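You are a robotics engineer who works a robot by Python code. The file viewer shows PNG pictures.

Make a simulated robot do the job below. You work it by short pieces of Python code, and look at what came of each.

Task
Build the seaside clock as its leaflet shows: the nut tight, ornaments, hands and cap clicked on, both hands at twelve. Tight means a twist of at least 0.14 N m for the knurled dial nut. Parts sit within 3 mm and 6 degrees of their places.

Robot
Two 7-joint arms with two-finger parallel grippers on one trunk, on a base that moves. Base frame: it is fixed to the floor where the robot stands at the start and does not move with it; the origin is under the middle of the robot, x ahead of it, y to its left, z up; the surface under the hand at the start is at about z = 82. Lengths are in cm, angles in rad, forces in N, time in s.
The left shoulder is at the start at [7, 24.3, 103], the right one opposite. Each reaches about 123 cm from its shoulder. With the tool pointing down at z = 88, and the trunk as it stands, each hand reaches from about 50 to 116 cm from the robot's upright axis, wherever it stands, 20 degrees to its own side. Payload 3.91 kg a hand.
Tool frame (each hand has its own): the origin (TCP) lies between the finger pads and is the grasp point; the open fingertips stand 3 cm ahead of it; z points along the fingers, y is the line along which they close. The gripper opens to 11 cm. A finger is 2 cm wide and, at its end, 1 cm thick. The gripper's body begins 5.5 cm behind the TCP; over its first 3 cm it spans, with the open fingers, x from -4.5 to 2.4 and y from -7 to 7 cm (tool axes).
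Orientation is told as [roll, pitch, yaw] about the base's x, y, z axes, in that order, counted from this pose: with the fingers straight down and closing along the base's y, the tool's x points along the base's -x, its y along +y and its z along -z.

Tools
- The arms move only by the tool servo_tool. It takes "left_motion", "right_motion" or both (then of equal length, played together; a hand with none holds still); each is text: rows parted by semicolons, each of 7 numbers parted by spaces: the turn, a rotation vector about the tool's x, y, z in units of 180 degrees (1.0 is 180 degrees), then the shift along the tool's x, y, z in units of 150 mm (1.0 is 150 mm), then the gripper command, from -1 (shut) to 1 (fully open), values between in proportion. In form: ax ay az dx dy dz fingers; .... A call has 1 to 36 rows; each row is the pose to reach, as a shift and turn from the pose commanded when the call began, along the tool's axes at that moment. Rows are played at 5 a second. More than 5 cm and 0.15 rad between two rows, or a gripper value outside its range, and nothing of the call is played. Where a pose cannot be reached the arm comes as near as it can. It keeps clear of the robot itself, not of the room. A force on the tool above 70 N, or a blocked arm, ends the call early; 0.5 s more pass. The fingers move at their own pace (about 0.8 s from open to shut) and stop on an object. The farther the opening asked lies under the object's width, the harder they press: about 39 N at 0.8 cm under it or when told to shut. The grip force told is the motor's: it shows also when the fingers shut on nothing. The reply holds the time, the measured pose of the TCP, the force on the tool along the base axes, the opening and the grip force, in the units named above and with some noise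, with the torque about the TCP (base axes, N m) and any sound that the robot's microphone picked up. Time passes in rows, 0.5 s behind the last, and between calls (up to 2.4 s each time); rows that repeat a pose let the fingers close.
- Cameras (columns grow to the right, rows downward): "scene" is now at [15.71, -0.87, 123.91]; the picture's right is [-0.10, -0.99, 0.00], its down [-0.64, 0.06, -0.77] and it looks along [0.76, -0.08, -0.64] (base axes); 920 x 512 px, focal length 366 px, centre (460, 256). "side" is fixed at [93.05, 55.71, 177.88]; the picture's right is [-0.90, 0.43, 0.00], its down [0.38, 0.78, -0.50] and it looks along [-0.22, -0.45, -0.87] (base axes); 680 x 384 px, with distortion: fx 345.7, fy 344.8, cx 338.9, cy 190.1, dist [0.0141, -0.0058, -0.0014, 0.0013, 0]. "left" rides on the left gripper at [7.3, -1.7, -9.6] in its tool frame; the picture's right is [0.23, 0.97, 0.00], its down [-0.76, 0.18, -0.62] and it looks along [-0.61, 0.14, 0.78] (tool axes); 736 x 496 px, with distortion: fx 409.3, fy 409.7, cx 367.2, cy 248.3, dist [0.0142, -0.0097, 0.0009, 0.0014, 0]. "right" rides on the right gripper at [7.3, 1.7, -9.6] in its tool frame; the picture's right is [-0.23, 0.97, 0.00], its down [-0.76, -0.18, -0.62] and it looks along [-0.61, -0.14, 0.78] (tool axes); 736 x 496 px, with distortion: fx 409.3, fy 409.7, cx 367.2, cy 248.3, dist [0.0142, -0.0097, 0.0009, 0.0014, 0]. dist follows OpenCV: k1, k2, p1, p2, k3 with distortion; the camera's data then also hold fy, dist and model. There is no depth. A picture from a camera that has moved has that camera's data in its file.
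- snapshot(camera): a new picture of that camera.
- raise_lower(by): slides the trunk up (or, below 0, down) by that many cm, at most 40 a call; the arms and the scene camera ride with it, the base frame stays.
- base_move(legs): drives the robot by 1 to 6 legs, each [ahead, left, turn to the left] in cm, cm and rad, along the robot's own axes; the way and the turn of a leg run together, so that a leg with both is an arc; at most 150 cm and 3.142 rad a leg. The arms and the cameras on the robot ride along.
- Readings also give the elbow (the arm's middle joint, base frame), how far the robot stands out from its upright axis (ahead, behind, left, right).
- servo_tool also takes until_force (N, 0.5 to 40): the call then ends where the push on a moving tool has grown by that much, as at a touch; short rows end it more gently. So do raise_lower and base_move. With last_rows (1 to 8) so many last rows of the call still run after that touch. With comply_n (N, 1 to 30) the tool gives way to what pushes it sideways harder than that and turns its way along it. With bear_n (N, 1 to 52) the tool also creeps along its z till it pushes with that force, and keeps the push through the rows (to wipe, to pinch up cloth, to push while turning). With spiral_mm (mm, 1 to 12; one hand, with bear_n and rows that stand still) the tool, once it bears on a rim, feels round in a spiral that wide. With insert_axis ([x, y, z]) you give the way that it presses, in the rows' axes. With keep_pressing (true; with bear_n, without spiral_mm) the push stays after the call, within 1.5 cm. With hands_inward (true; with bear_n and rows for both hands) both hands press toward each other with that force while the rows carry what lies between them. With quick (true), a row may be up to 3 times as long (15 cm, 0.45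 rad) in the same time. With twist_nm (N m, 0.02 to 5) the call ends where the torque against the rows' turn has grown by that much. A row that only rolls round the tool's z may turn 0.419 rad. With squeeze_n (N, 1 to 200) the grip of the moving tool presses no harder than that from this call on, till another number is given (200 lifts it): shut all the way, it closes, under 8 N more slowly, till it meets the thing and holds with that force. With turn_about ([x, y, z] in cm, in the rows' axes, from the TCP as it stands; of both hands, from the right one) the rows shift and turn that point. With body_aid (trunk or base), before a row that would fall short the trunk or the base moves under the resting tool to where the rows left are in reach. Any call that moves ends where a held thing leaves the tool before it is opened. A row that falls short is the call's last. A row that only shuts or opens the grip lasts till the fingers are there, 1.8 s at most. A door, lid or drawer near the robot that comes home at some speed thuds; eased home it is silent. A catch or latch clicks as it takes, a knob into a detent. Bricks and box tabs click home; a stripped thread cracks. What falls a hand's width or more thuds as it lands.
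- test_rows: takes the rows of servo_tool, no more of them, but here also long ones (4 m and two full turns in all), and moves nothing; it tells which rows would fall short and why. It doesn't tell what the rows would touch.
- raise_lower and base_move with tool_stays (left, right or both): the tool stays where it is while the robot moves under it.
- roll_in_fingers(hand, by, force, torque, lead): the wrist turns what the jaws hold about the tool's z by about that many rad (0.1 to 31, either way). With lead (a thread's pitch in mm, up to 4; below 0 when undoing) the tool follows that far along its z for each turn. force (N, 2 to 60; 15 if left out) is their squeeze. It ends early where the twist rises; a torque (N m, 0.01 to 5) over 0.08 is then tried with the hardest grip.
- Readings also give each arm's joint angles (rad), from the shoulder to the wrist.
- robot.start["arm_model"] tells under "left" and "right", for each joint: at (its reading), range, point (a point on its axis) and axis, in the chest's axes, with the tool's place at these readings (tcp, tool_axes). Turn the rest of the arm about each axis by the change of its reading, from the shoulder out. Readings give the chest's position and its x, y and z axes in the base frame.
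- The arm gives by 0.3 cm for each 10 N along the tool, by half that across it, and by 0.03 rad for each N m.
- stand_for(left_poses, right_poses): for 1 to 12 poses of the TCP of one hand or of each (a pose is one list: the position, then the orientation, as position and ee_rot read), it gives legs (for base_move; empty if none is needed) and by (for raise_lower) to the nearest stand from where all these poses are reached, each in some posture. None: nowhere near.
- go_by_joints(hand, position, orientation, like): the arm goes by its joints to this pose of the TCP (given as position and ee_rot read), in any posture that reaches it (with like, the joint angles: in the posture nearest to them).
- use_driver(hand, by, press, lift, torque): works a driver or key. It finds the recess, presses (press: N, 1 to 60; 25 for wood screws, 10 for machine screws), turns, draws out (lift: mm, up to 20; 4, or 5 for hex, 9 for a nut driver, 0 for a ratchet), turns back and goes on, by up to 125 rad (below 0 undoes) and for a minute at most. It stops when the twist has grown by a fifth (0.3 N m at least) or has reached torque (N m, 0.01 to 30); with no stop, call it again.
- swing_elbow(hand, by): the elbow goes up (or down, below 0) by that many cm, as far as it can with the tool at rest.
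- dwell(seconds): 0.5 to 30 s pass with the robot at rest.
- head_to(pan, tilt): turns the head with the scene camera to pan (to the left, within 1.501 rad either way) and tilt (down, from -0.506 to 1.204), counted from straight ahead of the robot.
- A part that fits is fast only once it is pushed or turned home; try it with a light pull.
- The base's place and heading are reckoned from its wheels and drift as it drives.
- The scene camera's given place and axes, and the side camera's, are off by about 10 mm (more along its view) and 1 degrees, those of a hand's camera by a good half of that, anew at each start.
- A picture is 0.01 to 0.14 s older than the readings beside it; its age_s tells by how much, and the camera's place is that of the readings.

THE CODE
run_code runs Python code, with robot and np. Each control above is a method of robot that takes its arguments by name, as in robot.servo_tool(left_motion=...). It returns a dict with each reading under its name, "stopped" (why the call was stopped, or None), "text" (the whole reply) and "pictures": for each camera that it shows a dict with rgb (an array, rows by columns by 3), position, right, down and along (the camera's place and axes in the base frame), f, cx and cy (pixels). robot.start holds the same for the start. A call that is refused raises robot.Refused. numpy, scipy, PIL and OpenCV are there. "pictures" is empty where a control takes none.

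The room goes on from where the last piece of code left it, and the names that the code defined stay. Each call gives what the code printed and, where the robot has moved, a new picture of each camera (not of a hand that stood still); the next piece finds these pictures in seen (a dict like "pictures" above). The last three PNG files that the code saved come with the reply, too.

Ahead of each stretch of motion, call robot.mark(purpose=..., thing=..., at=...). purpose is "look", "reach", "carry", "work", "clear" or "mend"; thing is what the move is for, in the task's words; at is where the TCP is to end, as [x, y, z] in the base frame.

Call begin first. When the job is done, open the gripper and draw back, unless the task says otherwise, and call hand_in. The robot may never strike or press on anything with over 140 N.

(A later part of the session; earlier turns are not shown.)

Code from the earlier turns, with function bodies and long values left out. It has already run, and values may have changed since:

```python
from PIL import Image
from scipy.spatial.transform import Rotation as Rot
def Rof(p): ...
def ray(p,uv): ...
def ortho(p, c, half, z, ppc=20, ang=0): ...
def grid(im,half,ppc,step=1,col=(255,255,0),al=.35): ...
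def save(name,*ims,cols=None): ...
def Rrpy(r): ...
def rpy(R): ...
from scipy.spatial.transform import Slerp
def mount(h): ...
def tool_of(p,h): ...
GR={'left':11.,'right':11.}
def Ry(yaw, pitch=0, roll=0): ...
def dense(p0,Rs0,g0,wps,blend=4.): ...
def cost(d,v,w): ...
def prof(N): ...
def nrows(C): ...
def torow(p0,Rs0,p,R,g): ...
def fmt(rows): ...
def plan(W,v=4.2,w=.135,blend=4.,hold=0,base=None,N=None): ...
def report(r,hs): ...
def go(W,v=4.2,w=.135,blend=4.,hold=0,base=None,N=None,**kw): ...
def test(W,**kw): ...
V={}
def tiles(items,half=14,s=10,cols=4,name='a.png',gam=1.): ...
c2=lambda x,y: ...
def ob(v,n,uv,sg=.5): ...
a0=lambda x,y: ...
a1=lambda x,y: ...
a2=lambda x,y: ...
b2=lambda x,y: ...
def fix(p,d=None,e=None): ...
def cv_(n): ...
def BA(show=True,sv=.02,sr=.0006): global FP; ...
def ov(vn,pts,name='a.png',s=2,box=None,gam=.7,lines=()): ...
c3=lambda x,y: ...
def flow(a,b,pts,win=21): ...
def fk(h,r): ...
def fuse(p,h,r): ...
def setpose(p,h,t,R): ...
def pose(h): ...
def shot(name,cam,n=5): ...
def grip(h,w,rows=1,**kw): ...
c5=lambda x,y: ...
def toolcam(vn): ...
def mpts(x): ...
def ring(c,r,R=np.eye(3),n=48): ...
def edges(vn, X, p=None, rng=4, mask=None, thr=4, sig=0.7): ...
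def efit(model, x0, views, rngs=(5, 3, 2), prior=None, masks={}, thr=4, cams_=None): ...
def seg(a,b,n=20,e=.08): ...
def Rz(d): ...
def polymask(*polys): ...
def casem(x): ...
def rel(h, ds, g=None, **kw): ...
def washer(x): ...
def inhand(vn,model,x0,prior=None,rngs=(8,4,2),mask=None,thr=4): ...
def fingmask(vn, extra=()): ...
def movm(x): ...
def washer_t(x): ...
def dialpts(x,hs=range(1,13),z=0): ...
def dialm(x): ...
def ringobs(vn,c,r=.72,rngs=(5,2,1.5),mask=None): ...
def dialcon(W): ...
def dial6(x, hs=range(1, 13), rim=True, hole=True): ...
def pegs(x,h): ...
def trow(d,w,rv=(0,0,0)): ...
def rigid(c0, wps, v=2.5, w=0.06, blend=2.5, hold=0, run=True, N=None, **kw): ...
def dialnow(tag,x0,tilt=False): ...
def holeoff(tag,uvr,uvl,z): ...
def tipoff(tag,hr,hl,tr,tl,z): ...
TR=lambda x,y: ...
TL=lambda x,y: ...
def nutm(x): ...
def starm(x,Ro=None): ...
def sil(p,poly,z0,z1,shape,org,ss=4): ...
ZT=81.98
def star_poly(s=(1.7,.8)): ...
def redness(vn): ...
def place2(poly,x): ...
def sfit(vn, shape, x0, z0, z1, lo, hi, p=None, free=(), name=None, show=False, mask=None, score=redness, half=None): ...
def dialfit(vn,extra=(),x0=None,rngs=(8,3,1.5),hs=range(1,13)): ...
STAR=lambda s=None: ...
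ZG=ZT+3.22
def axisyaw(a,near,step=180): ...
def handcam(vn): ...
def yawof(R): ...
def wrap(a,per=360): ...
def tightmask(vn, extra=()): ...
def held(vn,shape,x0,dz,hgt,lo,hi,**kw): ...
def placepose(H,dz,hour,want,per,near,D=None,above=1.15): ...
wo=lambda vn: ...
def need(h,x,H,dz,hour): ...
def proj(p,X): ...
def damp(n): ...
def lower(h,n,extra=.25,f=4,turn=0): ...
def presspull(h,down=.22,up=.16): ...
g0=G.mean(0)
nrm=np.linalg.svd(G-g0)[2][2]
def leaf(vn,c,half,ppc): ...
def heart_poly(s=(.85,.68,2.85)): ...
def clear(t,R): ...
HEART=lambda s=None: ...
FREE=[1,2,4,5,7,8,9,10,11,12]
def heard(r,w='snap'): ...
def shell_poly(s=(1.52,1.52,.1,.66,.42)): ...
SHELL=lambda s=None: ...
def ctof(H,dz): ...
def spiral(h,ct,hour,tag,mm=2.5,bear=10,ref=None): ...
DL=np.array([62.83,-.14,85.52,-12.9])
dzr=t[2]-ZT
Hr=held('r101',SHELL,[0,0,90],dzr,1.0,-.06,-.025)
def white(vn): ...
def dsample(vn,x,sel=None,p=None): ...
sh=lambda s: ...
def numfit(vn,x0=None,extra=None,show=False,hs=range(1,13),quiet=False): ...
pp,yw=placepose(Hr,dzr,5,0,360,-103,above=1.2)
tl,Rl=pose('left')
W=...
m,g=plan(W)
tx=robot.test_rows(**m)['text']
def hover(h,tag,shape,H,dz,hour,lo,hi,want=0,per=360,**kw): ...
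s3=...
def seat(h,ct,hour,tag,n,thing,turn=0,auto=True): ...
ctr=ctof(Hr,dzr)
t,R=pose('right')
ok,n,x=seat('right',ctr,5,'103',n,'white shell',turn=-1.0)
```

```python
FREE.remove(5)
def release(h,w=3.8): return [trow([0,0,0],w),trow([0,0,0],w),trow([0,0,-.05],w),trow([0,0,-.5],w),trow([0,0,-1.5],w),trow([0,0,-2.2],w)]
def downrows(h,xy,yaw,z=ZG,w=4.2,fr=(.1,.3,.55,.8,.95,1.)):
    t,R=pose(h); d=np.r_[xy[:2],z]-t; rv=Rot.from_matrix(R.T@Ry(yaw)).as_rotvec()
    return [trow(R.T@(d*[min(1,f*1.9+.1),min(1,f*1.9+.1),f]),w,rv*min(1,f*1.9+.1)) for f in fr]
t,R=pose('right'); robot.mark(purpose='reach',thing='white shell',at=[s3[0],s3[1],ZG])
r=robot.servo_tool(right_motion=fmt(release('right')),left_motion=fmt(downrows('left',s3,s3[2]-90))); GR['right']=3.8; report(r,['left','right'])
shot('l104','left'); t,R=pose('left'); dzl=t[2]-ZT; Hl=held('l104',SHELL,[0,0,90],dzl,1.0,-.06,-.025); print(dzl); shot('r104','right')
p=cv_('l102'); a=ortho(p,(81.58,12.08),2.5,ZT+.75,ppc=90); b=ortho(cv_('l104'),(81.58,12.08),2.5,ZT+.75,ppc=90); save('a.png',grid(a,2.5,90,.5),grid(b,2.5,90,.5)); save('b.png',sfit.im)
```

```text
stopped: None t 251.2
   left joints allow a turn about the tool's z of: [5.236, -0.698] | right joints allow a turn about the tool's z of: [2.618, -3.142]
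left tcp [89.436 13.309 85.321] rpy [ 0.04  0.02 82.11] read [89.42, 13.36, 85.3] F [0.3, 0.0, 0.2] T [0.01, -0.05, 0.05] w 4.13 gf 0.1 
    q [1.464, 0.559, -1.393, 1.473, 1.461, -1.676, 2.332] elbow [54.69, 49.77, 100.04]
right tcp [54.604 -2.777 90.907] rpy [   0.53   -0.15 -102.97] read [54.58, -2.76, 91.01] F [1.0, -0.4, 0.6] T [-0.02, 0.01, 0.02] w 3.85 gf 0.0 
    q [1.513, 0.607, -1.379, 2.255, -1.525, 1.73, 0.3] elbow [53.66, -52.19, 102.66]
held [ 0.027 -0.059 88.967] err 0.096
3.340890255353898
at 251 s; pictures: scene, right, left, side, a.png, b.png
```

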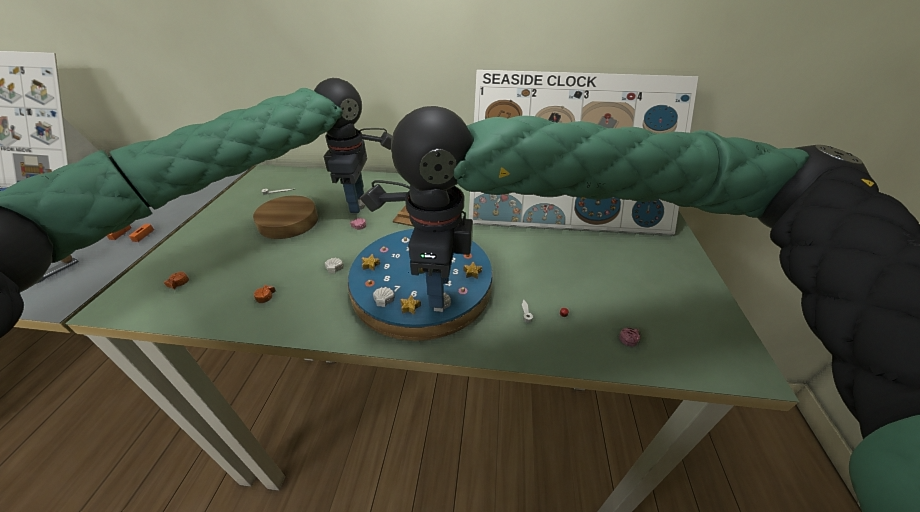

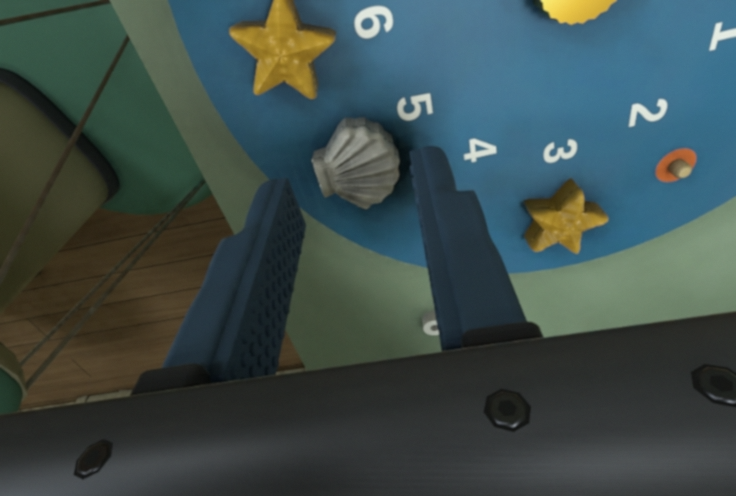

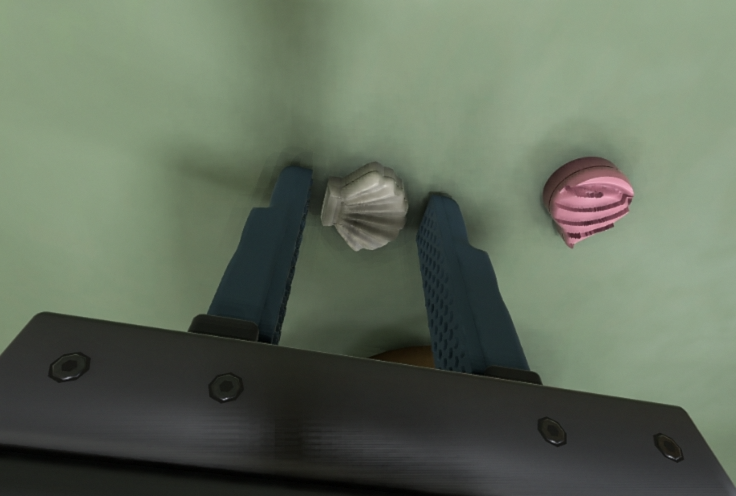

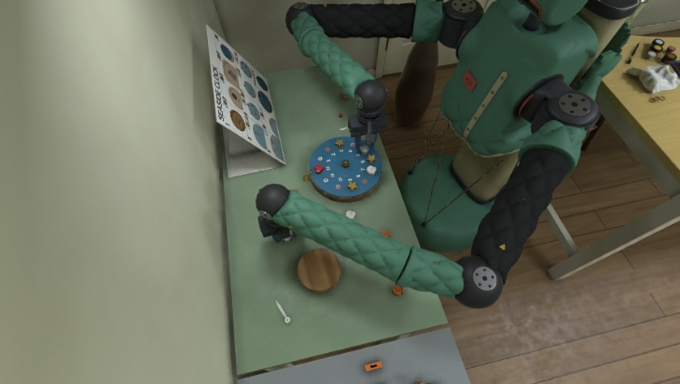

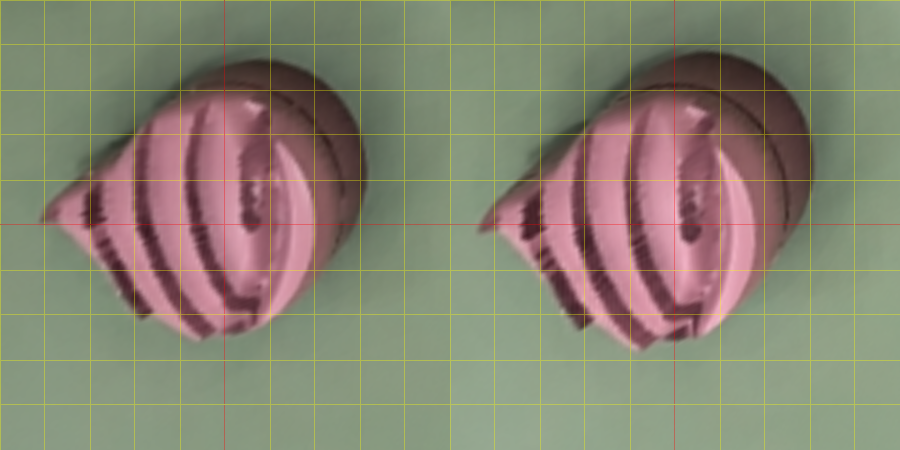

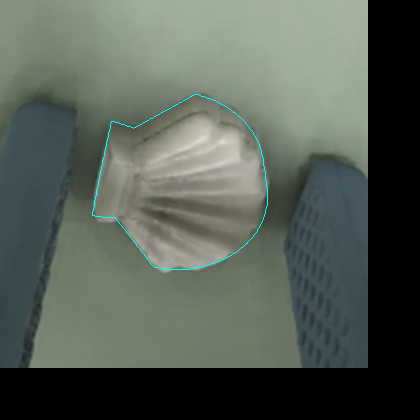

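```python
r=grip('left',1.8,squeeze_n=30)
shot('l105','left'); t,R=pose('left'); dzl=t[2]-ZT; Hl=held('l105',SHELL,[0,0,90],dzl,1.0,-.06,-.025); print(dzl); save('b.png',sfit.im)
shot('sc105','scene',12)
o=[];
for vn in V:
    try: p=cv_(vn)
    except Exception as e: continue
    c=(np.array([47.83,-30.2,82.6])-p['position'])@Rof(p); uv=proj(p,[47.83,-30.2,82.6])[0]; Hh_,Ww=V[vn]['rgb'].shape[:2]
    if c[2]>1 and 0<uv[0]<Ww and 0<uv[1]<Hh_ and abs(c[0]/c[2])<1.3:
        if V[vn]['cam'] in('left','right') and not fingmask(vn)(uv[None])[0]: continue
        o.append((round(float(np.linalg.norm(c)),1),vn))
o.sort(); print(o[:20])
vs=[v for d,v in o[:5]]+['sc105']
save('a.png',*[grid(ortho(cv_(v),(47.83,-30.2),3,ZT+.75,ppc=60),3,60,1,al=.2) for v in vs],cols=3); print(vs)
```

```text
stopped: None t 252.2
   left joints allow a turn about the tool's z of: [5.236, -0.698]
left tcp [89.424 13.318 85.197] rpy [ 0.2   0.15 82.06] read [89.43, 13.4, 85.27] F [-0.6, 0.7, -0.2] T [-0.01, 0.04, 0.0] w 2.92 gf 26.7 
    q [1.463, 0.559, -1.393, 1.471, 1.463, -1.677, 2.332] elbow [54.75, 49.5, 100.29]
held [-0.03   0.023 90.016] err 0.061
3.2167788134348143
[(59.4, 'sc22'), (59.4, 'sc23'), (59.4, 'sc26'), (59.4, 'sc27'), (59.6, 'sc10'), (59.6, 'sc18'), (59.6, 'sc40'), (59.6, 'sc6'), (59.9, 'sc0'), (59.9, 'sc2'), (59.9, 'sc28'), (59.9, 'sc3'), (59.9, 'sc4'), (59.9, 'sc42'), (60.0, 'sc54'), (60.1, 'sc33'), (60.7, 'sc50'), (60.9, 'sc105'), (136.1, 'sd50'), (136.1, 'si0')]
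['sc22', 'sc23', 'sc26', 'sc27', 'sc10', 'sc105']
at 252 s; pictures: scene, left, side, b.png, a.png
```

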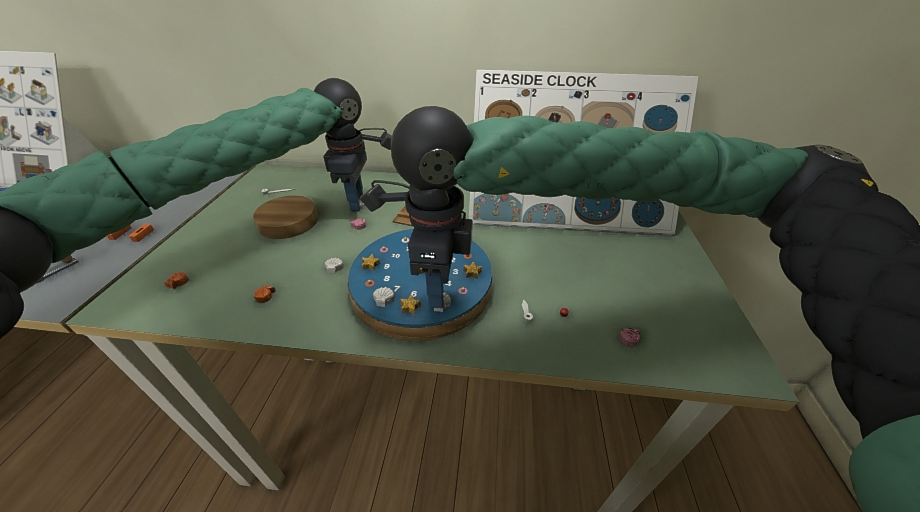

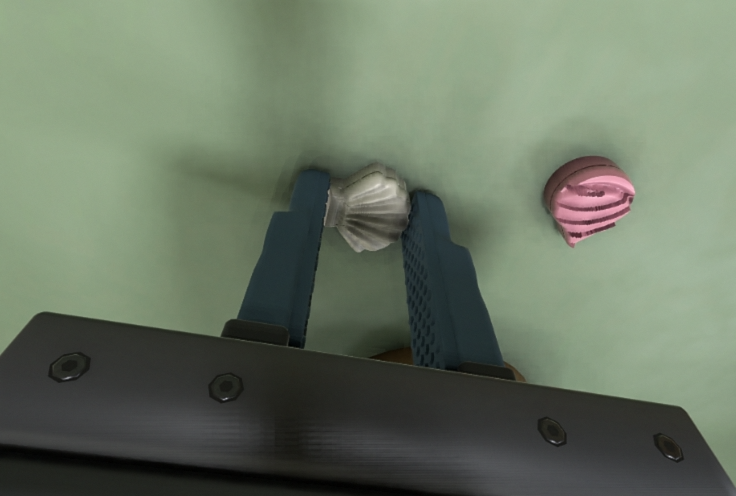

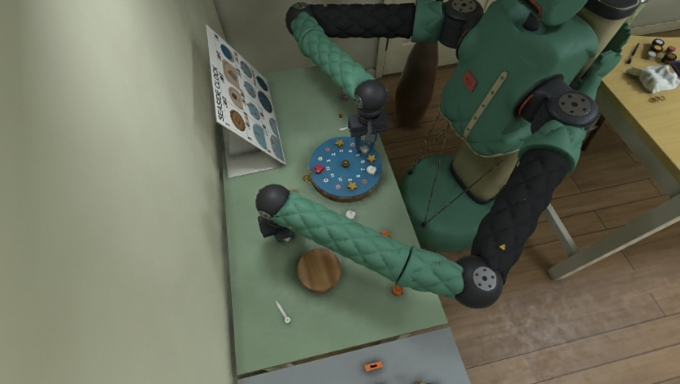

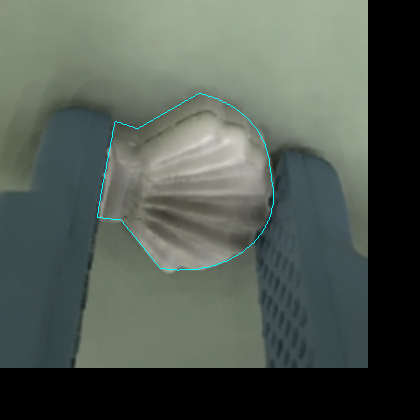

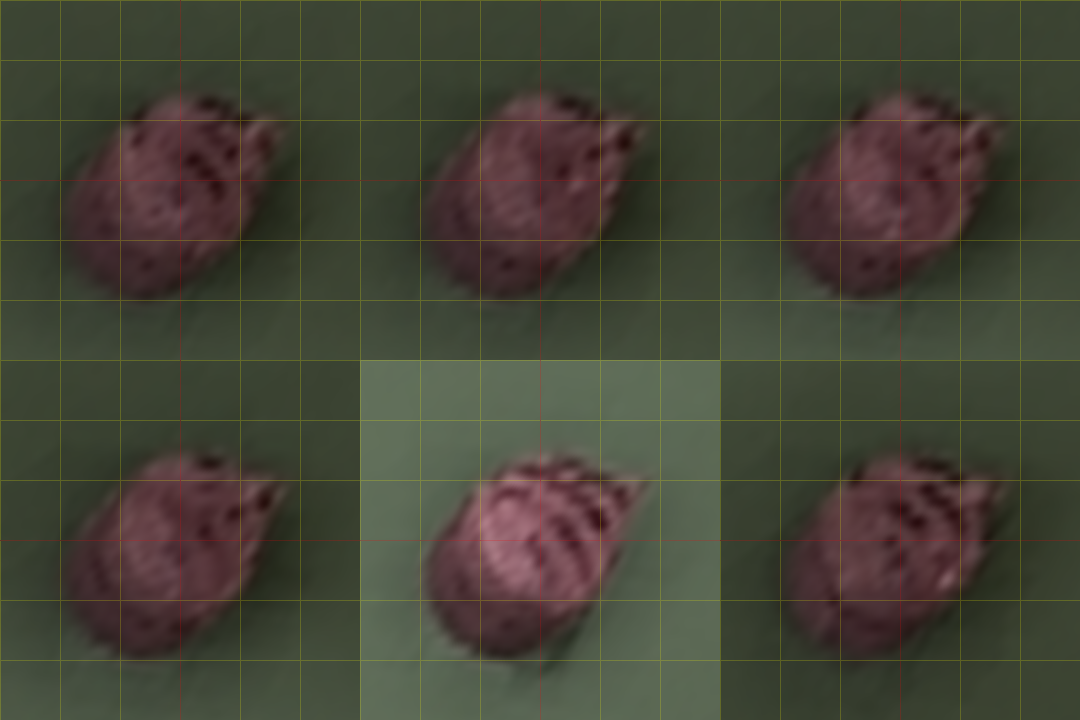

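```python
def plan(W,v=4.2,w=.135,blend=4.,hold=0,base=None,N=None):
    B={h:(base[h] if base and h in base else pose(h)) for h in W}
    Dn={h:dense(*B[h],GR[h],W[h],blend) for h in W}; Cs={h:cost(Dn[h],v,w) for h in W}
    N=N or max(nrows(Cs[h][-1]) for h in W); out={}
    for h in W:
        u,Pp,Q,g=Dn[h]; s=prof(N)[0]*Cs[h][-1]; ui=np.clip(np.interp(s,Cs[h],u),0,u[-1])
        pp=np.stack([np.interp(ui,u,Pp[:,k]) for k in range(3)],1); qq=Slerp(u,Q)(ui).as_matrix(); gg=np.interp(ui,u,g)
        rows=[np.array(torow(*B[h],pp[i],qq[i],gg[i]),float) for i in range(N)]
        for i in range(1,N):
            a=rows[i][:3]
            if np.linalg.norm(a-rows[i-1][:3])>.8: rows[i][:3]=a-2*a/np.linalg.norm(a)
        rows+=[rows[-1]]*hold; out[h+'_motion']=fmt(rows)
    return out,{h:Dn[h][3][-1] for h in W}
def tgo(W,**kw):
    m,g=plan(W,**kw); tx=robot.test_rows(**m)['text']; print(len(list(m.values())[0].split(';')),'rows:',tx)
    if 'every row is in reach' not in tx: raise RuntimeError('not in reach')
    r=robot.servo_tool(**m); GR.update(g); report(r,W); return r
pp,yw=placepose(Hl,dzl,1,0,360,-103,D=np.array([62.6,-.15,85.52,-12.55]),above=1.25); t,R=pose('left'); tr,_=pose('right'); print(pp,yw)
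robot.mark(purpose='carry',thing='white shell',at=list(pp))
W={'left':[(t+[-.3,-.3,4.5],Ry(76),None),((79,4,92.5),Ry(-12),None),(pp+[.8,.8,2.6],Ry(yw+6),None),(pp+[0,0,1.3],Ry(yw),None),(pp,Ry(yw),None)],
   'right':[(tr+[-.5,-2,2],Ry(-98),3.8),((48.2,-28,91.5),Ry(-33),4.0),((47.83,-30.2,89.5),Ry(-26),4.0),((47.83,-30.2,87.9),Ry(-26),4.0)]}
test(W)
```

```text
[68.906 -5.99  89.987] -102.56554020095689
27 rows: every row is in reach
at 252 s; pictures: scene, side
```

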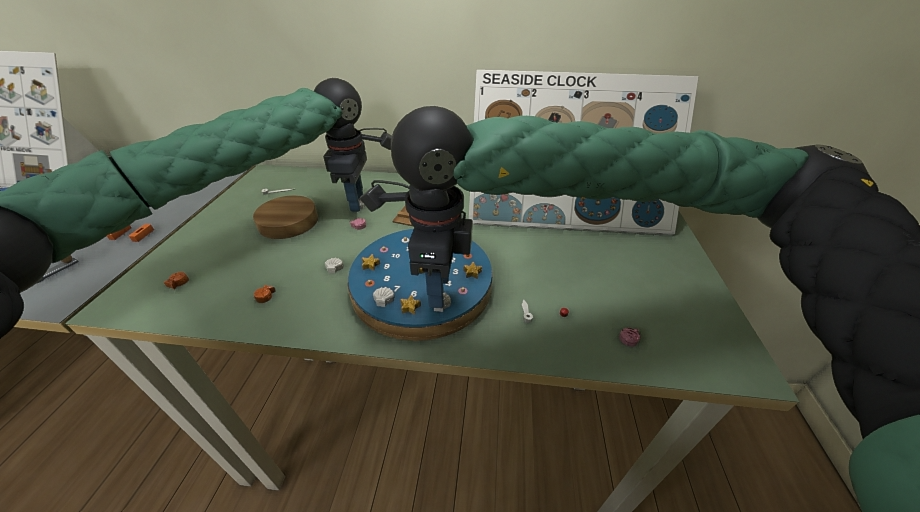

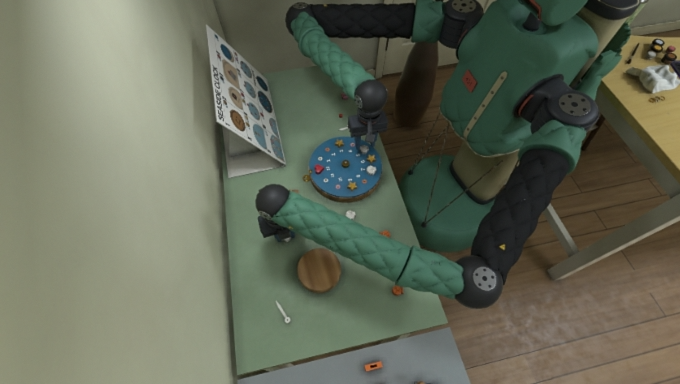

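```python
r=tgo(W)
H2,x,n,tn=hover('left','106',SHELL,Hl,dzl,1,-.10,-.04); save('a.png',hover.im)
shot('r106','right'); save('b.png',grid(ortho(cv_('r106'),(47.83,-30.2),2.5,ZT+.75,ppc=90),2.5,90,.5,al=.2))
```

```text
27 rows: every row is in reach
stopped: None t 258.8
   left joints allow a turn about the tool's z of: [2.618, -3.316] | right joints allow a turn about the tool's z of: [4.363, -1.396]
left tcp [68.97  -6.065 89.917] rpy [   0.18    0.12 -102.44] read [68.96, -6.16, 89.92] F [-0.1, 0.3, 0.2] T [0.01, 0.03, 0.0] w 2.92 gf 26.3 
    q [1.52, 0.414, -1.412, 1.861, 1.553, -1.714, -0.347] elbow [57.52, 42.53, 102.27]
right tcp [ 47.862 -30.068  87.957] rpy [  0.21   0.23 -25.87] read [47.83, -30.06, 87.99] F [0.7, -0.2, -1.0] T [0.02, 0.05, -0.04] w 3.94 gf 0.0 
    q [1.377, 1.274, -1.274, 2.489, -1.52, 1.679, -1.48] elbow [25.88, -74.73, 101.56]
held [-0.058  0.024 90.157] err 0.521
l106 num [ 62.926  -0.119  85.503 -12.557] [1, 2, 4, 12] rms px 0.04
need [ 0.244  0.074 -1.197] turn -0.2742473401889356
at 259 s; pictures: scene, right, left, side, a.png, b.png
```

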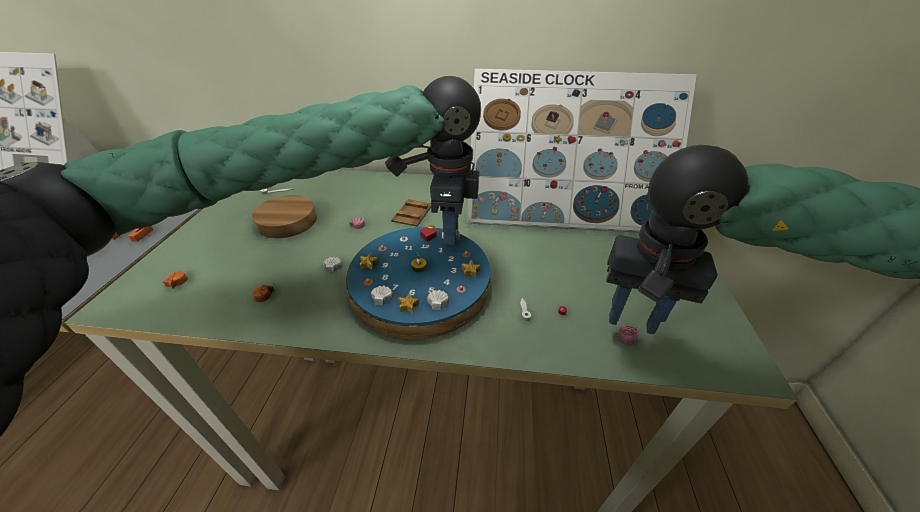

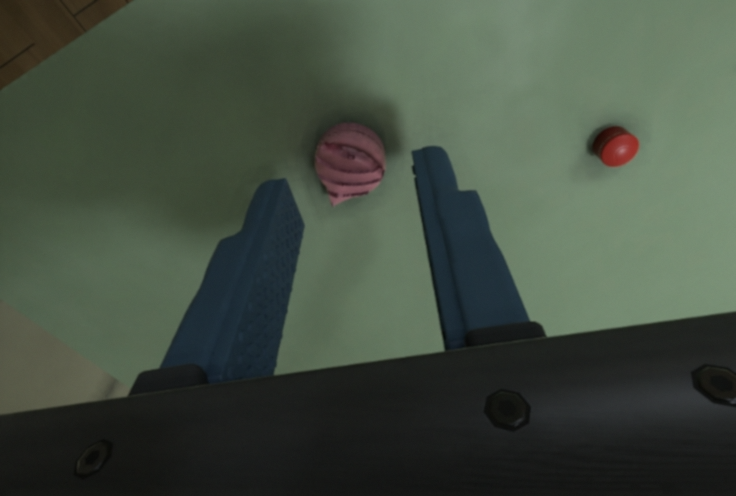

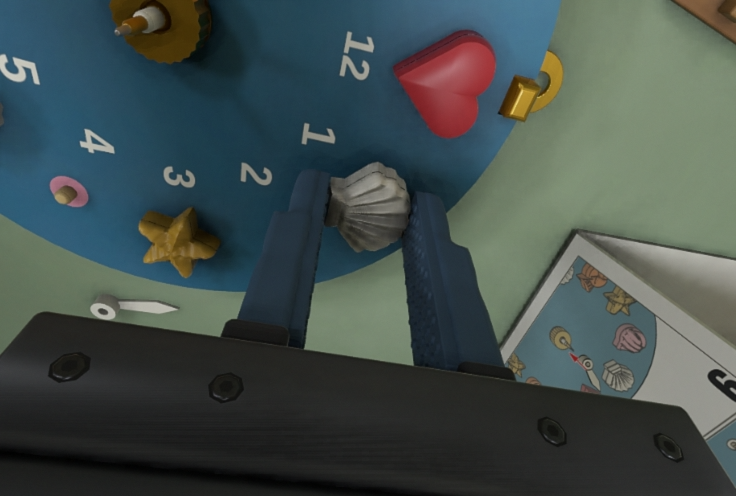

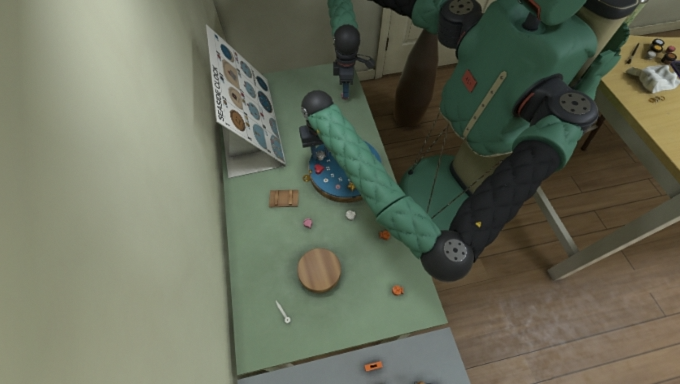

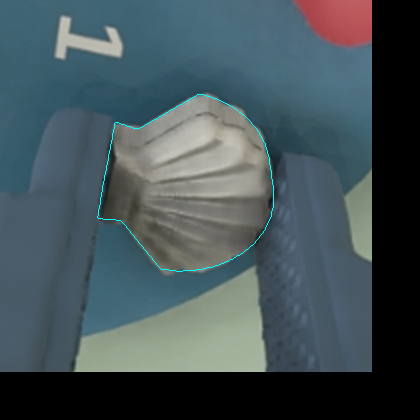

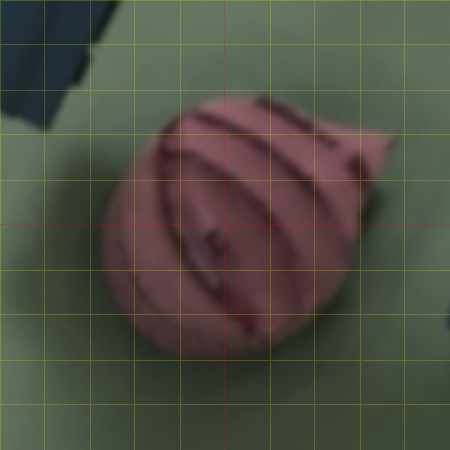

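```python
ctl=ctof((Hl+H2)/2,dzl); t,R=pose('left'); n=pegs(x,1)-(t+R@ctl); print(n); seat.x=x
ok,n,x=seat('left',ctl,1,'107',n+[.04,0,0],'white shell',turn=0); print(ok)
```

```text
[ 0.248  0.088 -1.197]
stopped: stopped in row 6 (left hand): the force on the tool changed by as much as was asked; the commanded pose now lies on the row's line, as far along as the tool got t 260.5
   left joints allow a turn about the tool's z of: [2.618, -3.316] | stopped in row 6 (left hand): the force on the tool changed by as much as was asked; the commanded pose now lies on the row's line, as far along as the tool got
left tcp [69.171 -5.948 89.303] rpy [   0.28    0.12 -102.5 ] read [69.12, -5.93, 89.21] F [0.4, -1.1, 3.0] T [0.01, -0.04, 0.02] w 2.92 gf 26.7 
    q [1.511, 0.417, -1.414, 1.859, 1.545, -1.71, -0.353] elbow [58.02, 43.01, 102.01]
l107a num [ 62.956  -0.158  85.521 -12.64 ] [1, 4, 12] rms px 0.01
need [ 0.062 -0.077 -0.566]
stopped: stopped in row 2 (left hand): it sank and bears again, or is held from two sides; the commanded pose is now the measured one t 263.4
   left joints allow a turn about the tool's z of: [2.618, -3.316] | the left tool went since the first touch: [0.07, -0.04, -0.58] | heard: snap | stopped in row 2 (left hand): it sank and bears again, or is held from two sides; the commanded pose is now the measured one
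left tcp [69.144 -6.034 88.674] rpy [   0.07   -0.01 -102.5 ] read [69.05, -6.05, 88.67] F [0.8, -1.5, 1.6] T [-0.01, -0.05, -0.02] w 2.93 gf 26.4 
    q [1.504, 0.417, -1.415, 1.857, 1.539, -1.707, -0.354] elbow [57.87, 43.02, 101.36]
l107b num [ 62.79   -0.155  85.491 -12.716] [1, 2, 4, 12] rms px 0.02
need [-0.072  0.009  0.034]
True
at 263 s; pictures: scene, left, side
```

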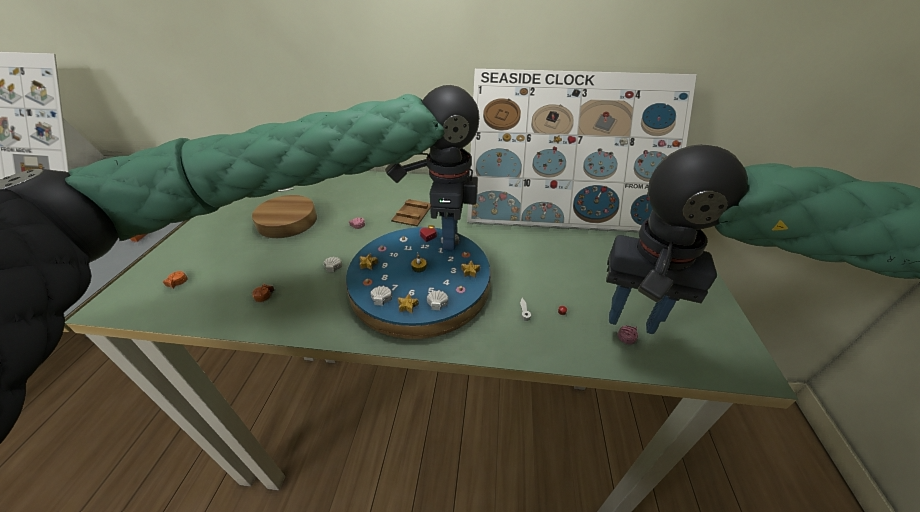

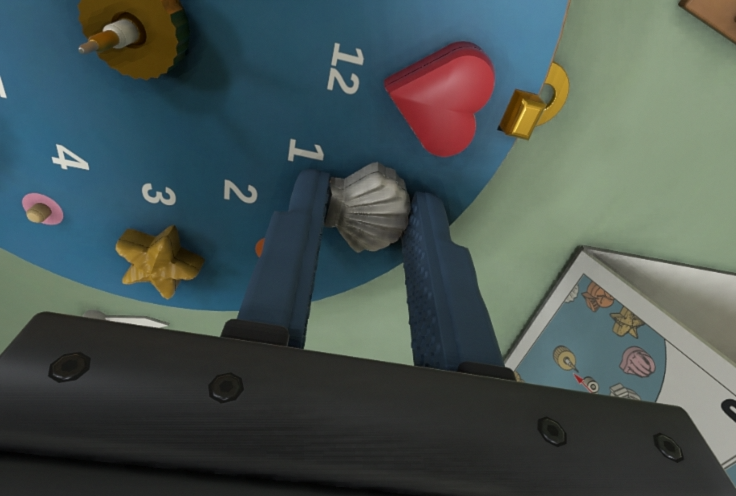

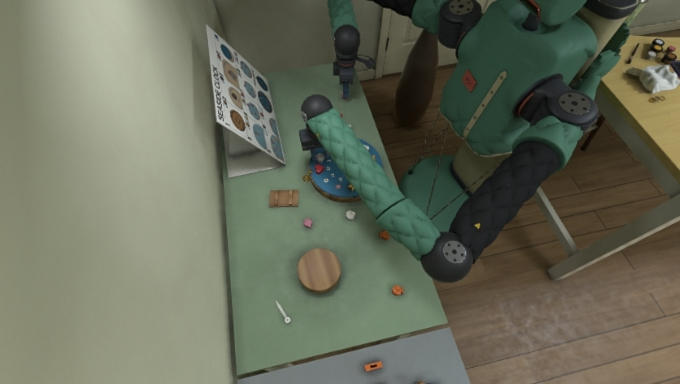

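```python
FREE.remove(1)
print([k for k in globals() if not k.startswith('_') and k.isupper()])
o=[]
for vn in V:
    try: p=cv_(vn)
    except Exception as e: continue
    for nm,P in (('above',[73.5,-46.5,86]),('fin',[75.5,-36.5,86]),('p9',[79.5,-16,86])):
        c=(np.array(P)-p['position'])@Rof(p); uv=proj(p,P)[0]; Hh_,Ww=V[vn]['rgb'].shape[:2]
        if c[2]>1 and 0<uv[0]<Ww and 0<uv[1]<Hh_ and abs(c[0]/c[2])<1.3:
            if V[vn]['cam'] in('left','right') and not fingmask(vn)(uv[None])[0]: continue
            o.append((round(float(np.linalg.norm(c)),1),vn,nm))
o.sort(); print(o[:25])
import os; print(sorted(os.listdir('.'))[:60])
```

```text
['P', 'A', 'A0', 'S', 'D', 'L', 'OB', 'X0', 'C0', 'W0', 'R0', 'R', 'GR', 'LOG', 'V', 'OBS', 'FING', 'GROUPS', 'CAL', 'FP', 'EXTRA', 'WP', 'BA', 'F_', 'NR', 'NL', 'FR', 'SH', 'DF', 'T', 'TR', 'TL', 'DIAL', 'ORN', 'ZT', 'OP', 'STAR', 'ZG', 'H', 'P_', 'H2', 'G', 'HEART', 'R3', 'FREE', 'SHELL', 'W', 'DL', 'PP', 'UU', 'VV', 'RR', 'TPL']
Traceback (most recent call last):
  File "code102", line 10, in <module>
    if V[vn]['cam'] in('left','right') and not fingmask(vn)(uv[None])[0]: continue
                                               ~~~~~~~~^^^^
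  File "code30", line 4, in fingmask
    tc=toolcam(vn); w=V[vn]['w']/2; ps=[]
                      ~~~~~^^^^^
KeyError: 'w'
at 263 s; pictures: none, as the robot has not moved
```

```python
o=[]
for vn in V:
    try: p=cv_(vn)
    except Exception as e: continue
    for nm,P in (('above',[73.5,-46.5,86]),('fin',[75.5,-36.5,86]),('p9',[79.5,-16,86])):
        c=(np.array(P)-p['position'])@Rof(p); uv=proj(p,P)[0]; Hh_,Ww=V[vn]['rgb'].shape[:2]
        if c[2]>1 and 0<uv[0]<Ww and 0<uv[1]<Hh_ and abs(c[0]/c[2])<1.3:
            if V[vn]['cam'] in('left','right') and 'w' in V[vn] and not fingmask(vn)(uv[None])[0]: continue
            o.append((round(float(np.linalg.norm(c)),1),vn,nm))
o.sort(); print(o[:25])
import os; print(sorted(os.listdir('.'))[:60])
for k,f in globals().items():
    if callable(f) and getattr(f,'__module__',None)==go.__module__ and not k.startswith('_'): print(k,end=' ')
```

```text
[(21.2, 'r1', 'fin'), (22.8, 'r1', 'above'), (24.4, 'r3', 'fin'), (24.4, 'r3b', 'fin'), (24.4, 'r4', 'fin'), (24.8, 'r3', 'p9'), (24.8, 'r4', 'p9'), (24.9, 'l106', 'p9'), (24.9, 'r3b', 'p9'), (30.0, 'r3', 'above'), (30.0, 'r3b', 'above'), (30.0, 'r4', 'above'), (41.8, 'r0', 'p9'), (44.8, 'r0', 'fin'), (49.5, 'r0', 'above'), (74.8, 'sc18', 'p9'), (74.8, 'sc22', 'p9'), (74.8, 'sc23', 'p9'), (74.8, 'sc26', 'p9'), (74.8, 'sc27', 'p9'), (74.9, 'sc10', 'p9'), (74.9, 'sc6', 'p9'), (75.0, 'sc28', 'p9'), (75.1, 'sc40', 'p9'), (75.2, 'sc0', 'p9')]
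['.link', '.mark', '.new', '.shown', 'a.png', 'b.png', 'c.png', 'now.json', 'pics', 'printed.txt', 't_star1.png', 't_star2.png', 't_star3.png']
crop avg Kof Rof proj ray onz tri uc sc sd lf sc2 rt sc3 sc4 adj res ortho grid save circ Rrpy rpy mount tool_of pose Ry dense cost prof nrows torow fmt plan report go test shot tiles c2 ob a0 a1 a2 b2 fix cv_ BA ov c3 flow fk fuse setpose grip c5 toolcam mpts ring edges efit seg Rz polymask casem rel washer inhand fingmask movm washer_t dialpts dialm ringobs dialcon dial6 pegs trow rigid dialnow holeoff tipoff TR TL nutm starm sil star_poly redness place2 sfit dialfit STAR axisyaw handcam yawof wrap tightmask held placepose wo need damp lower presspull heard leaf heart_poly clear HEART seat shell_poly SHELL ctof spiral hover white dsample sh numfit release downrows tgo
at 263 s; pictures: none, as the robot has not moved
```

```python
Image.fromarray(V['r1']['rgb']).resize((1472,992),Image.BICUBIC).save('a.png')
```

```text
at 263 s; pictures: a.png
```

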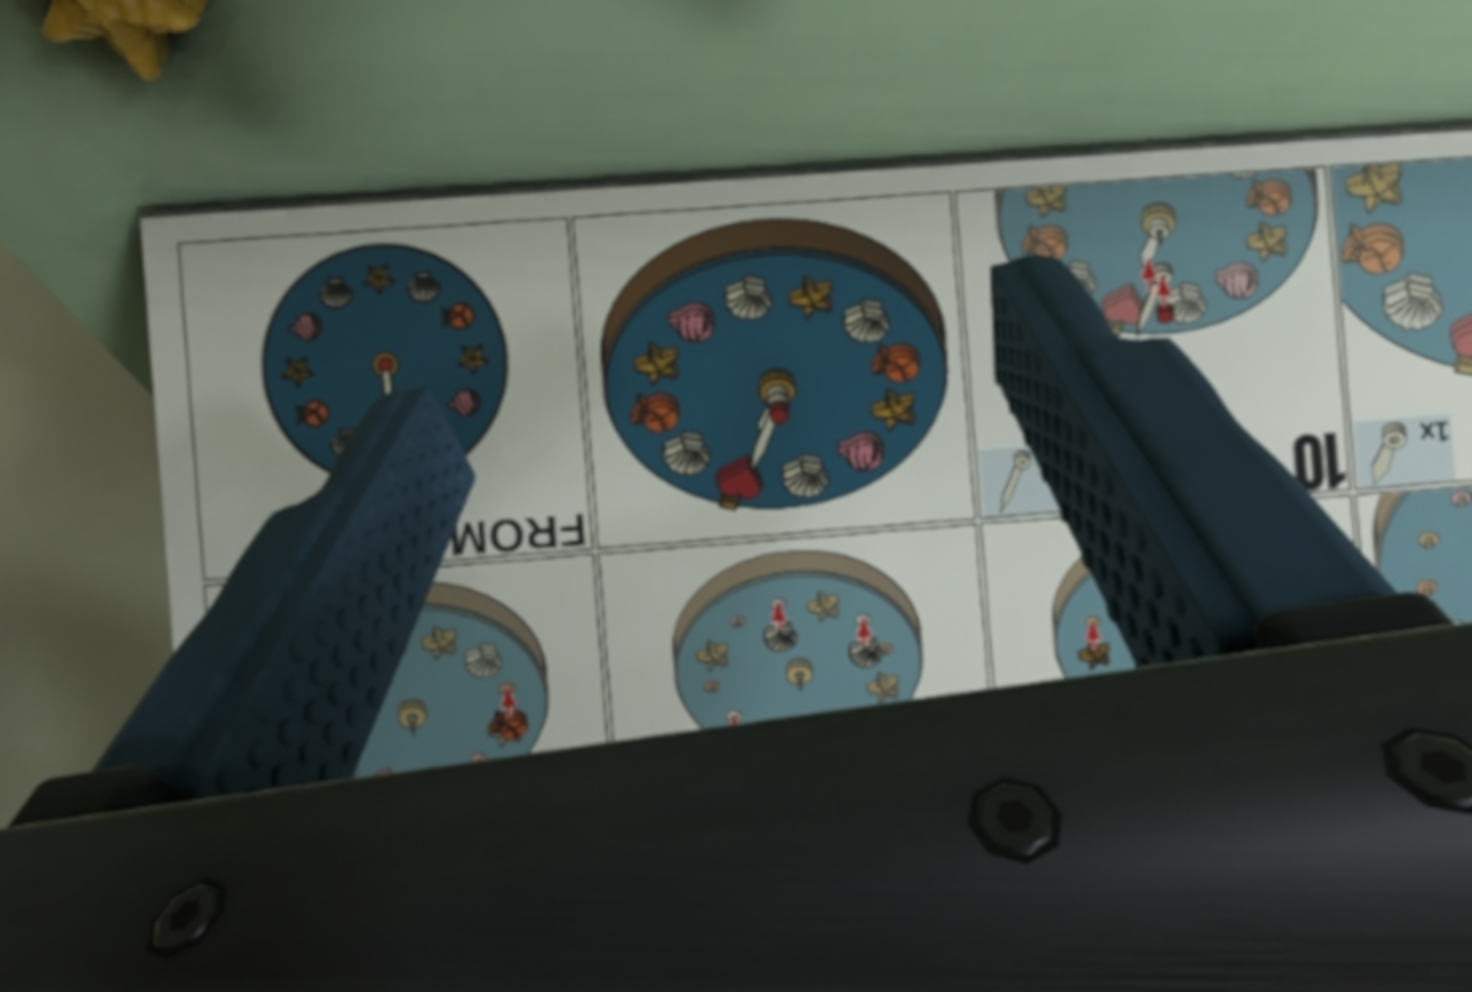

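```python
def onleaf(vn,uv):
    p=cv_(vn); v=ray(p,uv)[0]; return p['position']+v*((g0-p['position'])@nrm)/(v@nrm)
c=onleaf('r1',(192.5,182)); im=leaf('r1',c,3.9,150); Image.fromarray(im).save('a.png')
c2_=onleaf('r1',(388,185)); Image.fromarray(leaf('r1',c2_,5,120)).save('b.png')
c3_=onleaf('l106',(600,335)); Image.fromarray(leaf('l106',c3_,4,120)).save('c.png')
```

```text
at 263 s; pictures: a.png, b.png, c.png
```

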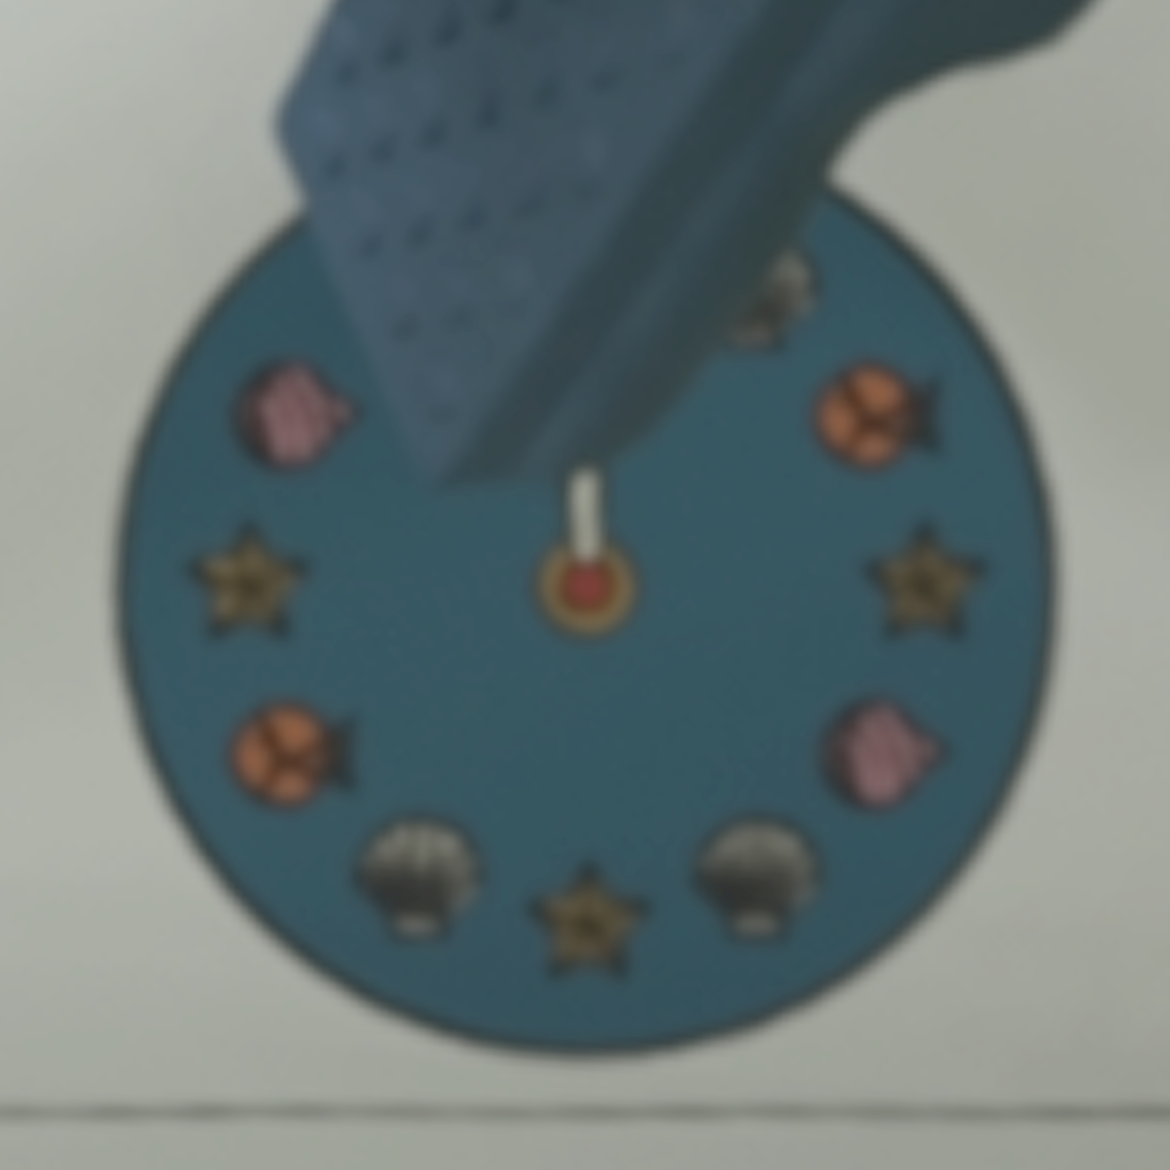

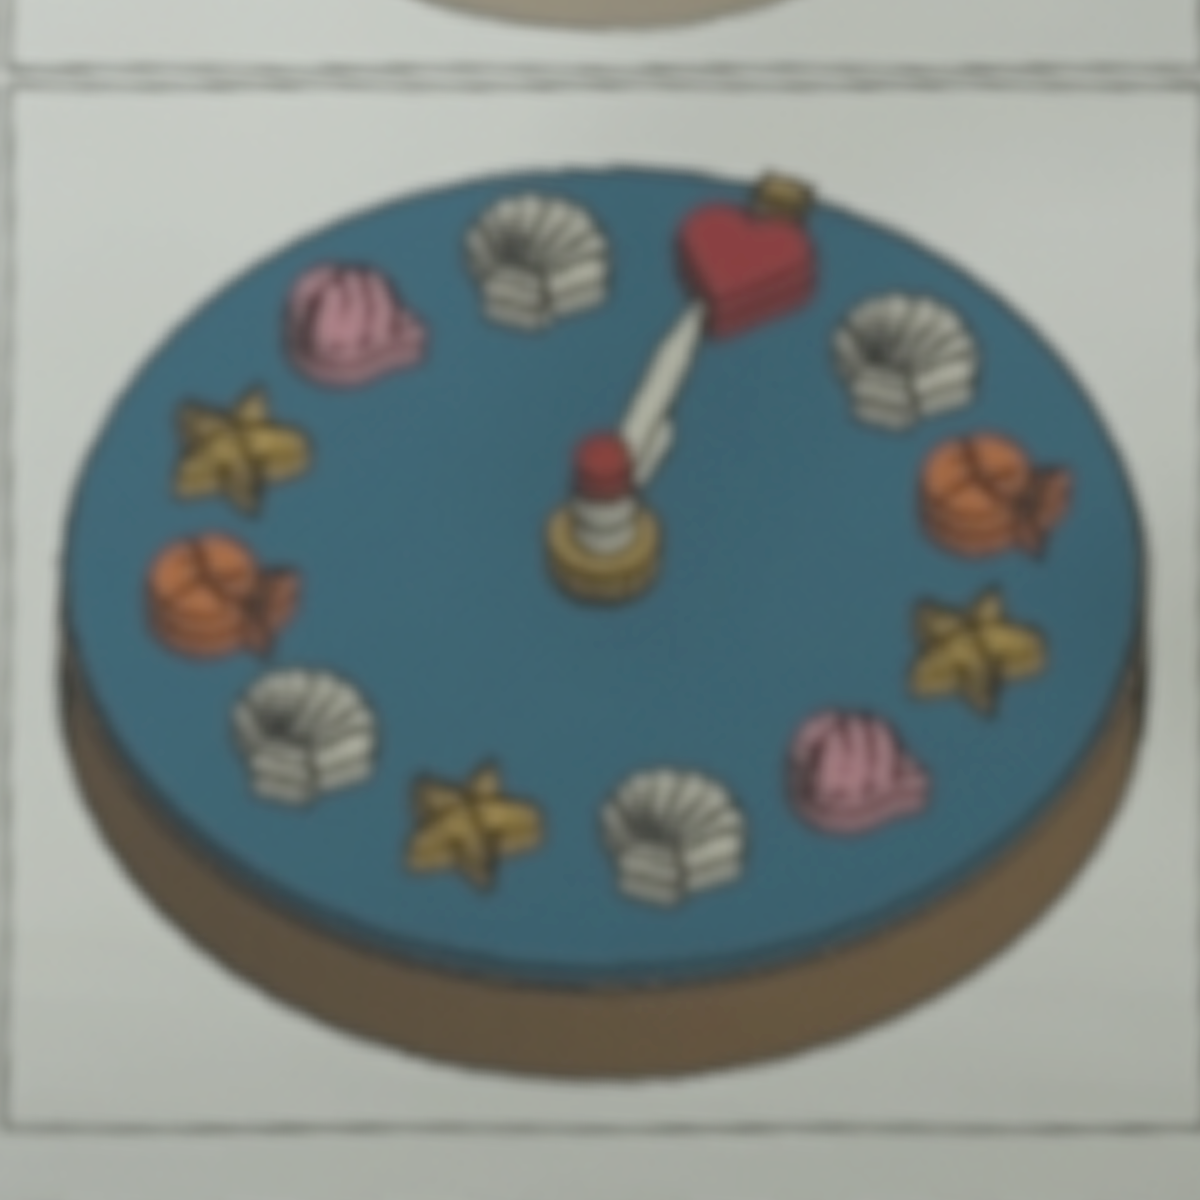

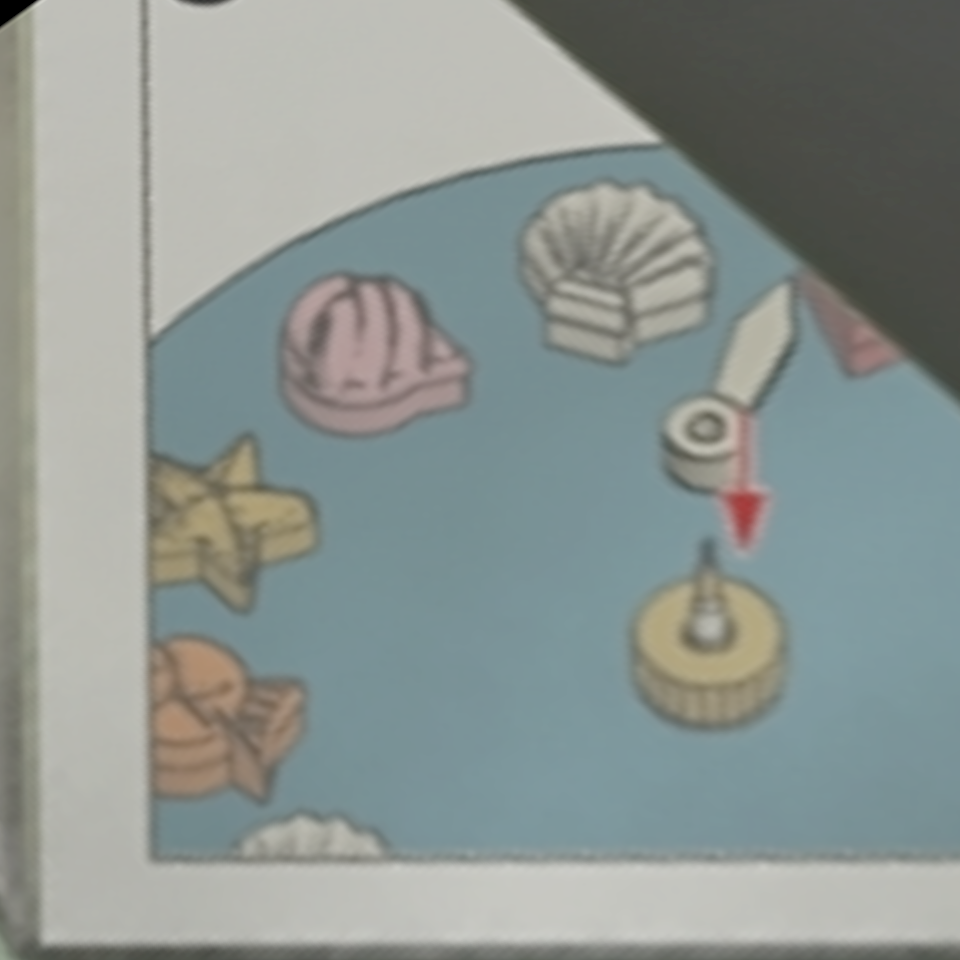

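```python
def viewsof(P,mx=35):
    o=[]
    for vn in V:
        if V[vn]['cam'] not in('left','right') or 'w' not in V[vn]: continue
        p=cv_(vn); d=np.array(P)-p['position']; c=d@Rof(p); uv=proj(p,P)[0]
        if c[2]>1 and 15<uv[0]<721 and 15<uv[1]<480 and abs(c[0]/c[2])<1.3 and fingmask(vn)(uv[None])[0] and np.linalg.norm(c)<mx:
            o.append((round(float(np.linalg.norm(c)),1),vn,round(np.degrees(np.arctan2(d[1],d[0]))),round(np.degrees(np.arctan2(np.hypot(*d[:2]),-d[2])))))
    return sorted(o)
o=viewsof([81.58,12.08,82.6]); print(o)
vs=[v[1] for v in o][:12]
tiles([(v,proj(cv_(v),[81.58,12.08,82.6])[0]) for v in vs],half=56,s=3,cols=4,gam=.7)
```

```text
[(16.5, 'l105', 142, 41), (16.6, 'l104', 141, 41), (18.1, 'l102', 137, 35), (28.5, 'l27', -1, 57), (28.6, 'l26', -1, 57), (29.3, 'l25', 0, 55), (29.8, 'l24', 0, 53), (30.7, 'l23', 0, 51), (31.3, 'l22', 0, 49)]
at 263 s; pictures: a.png
```

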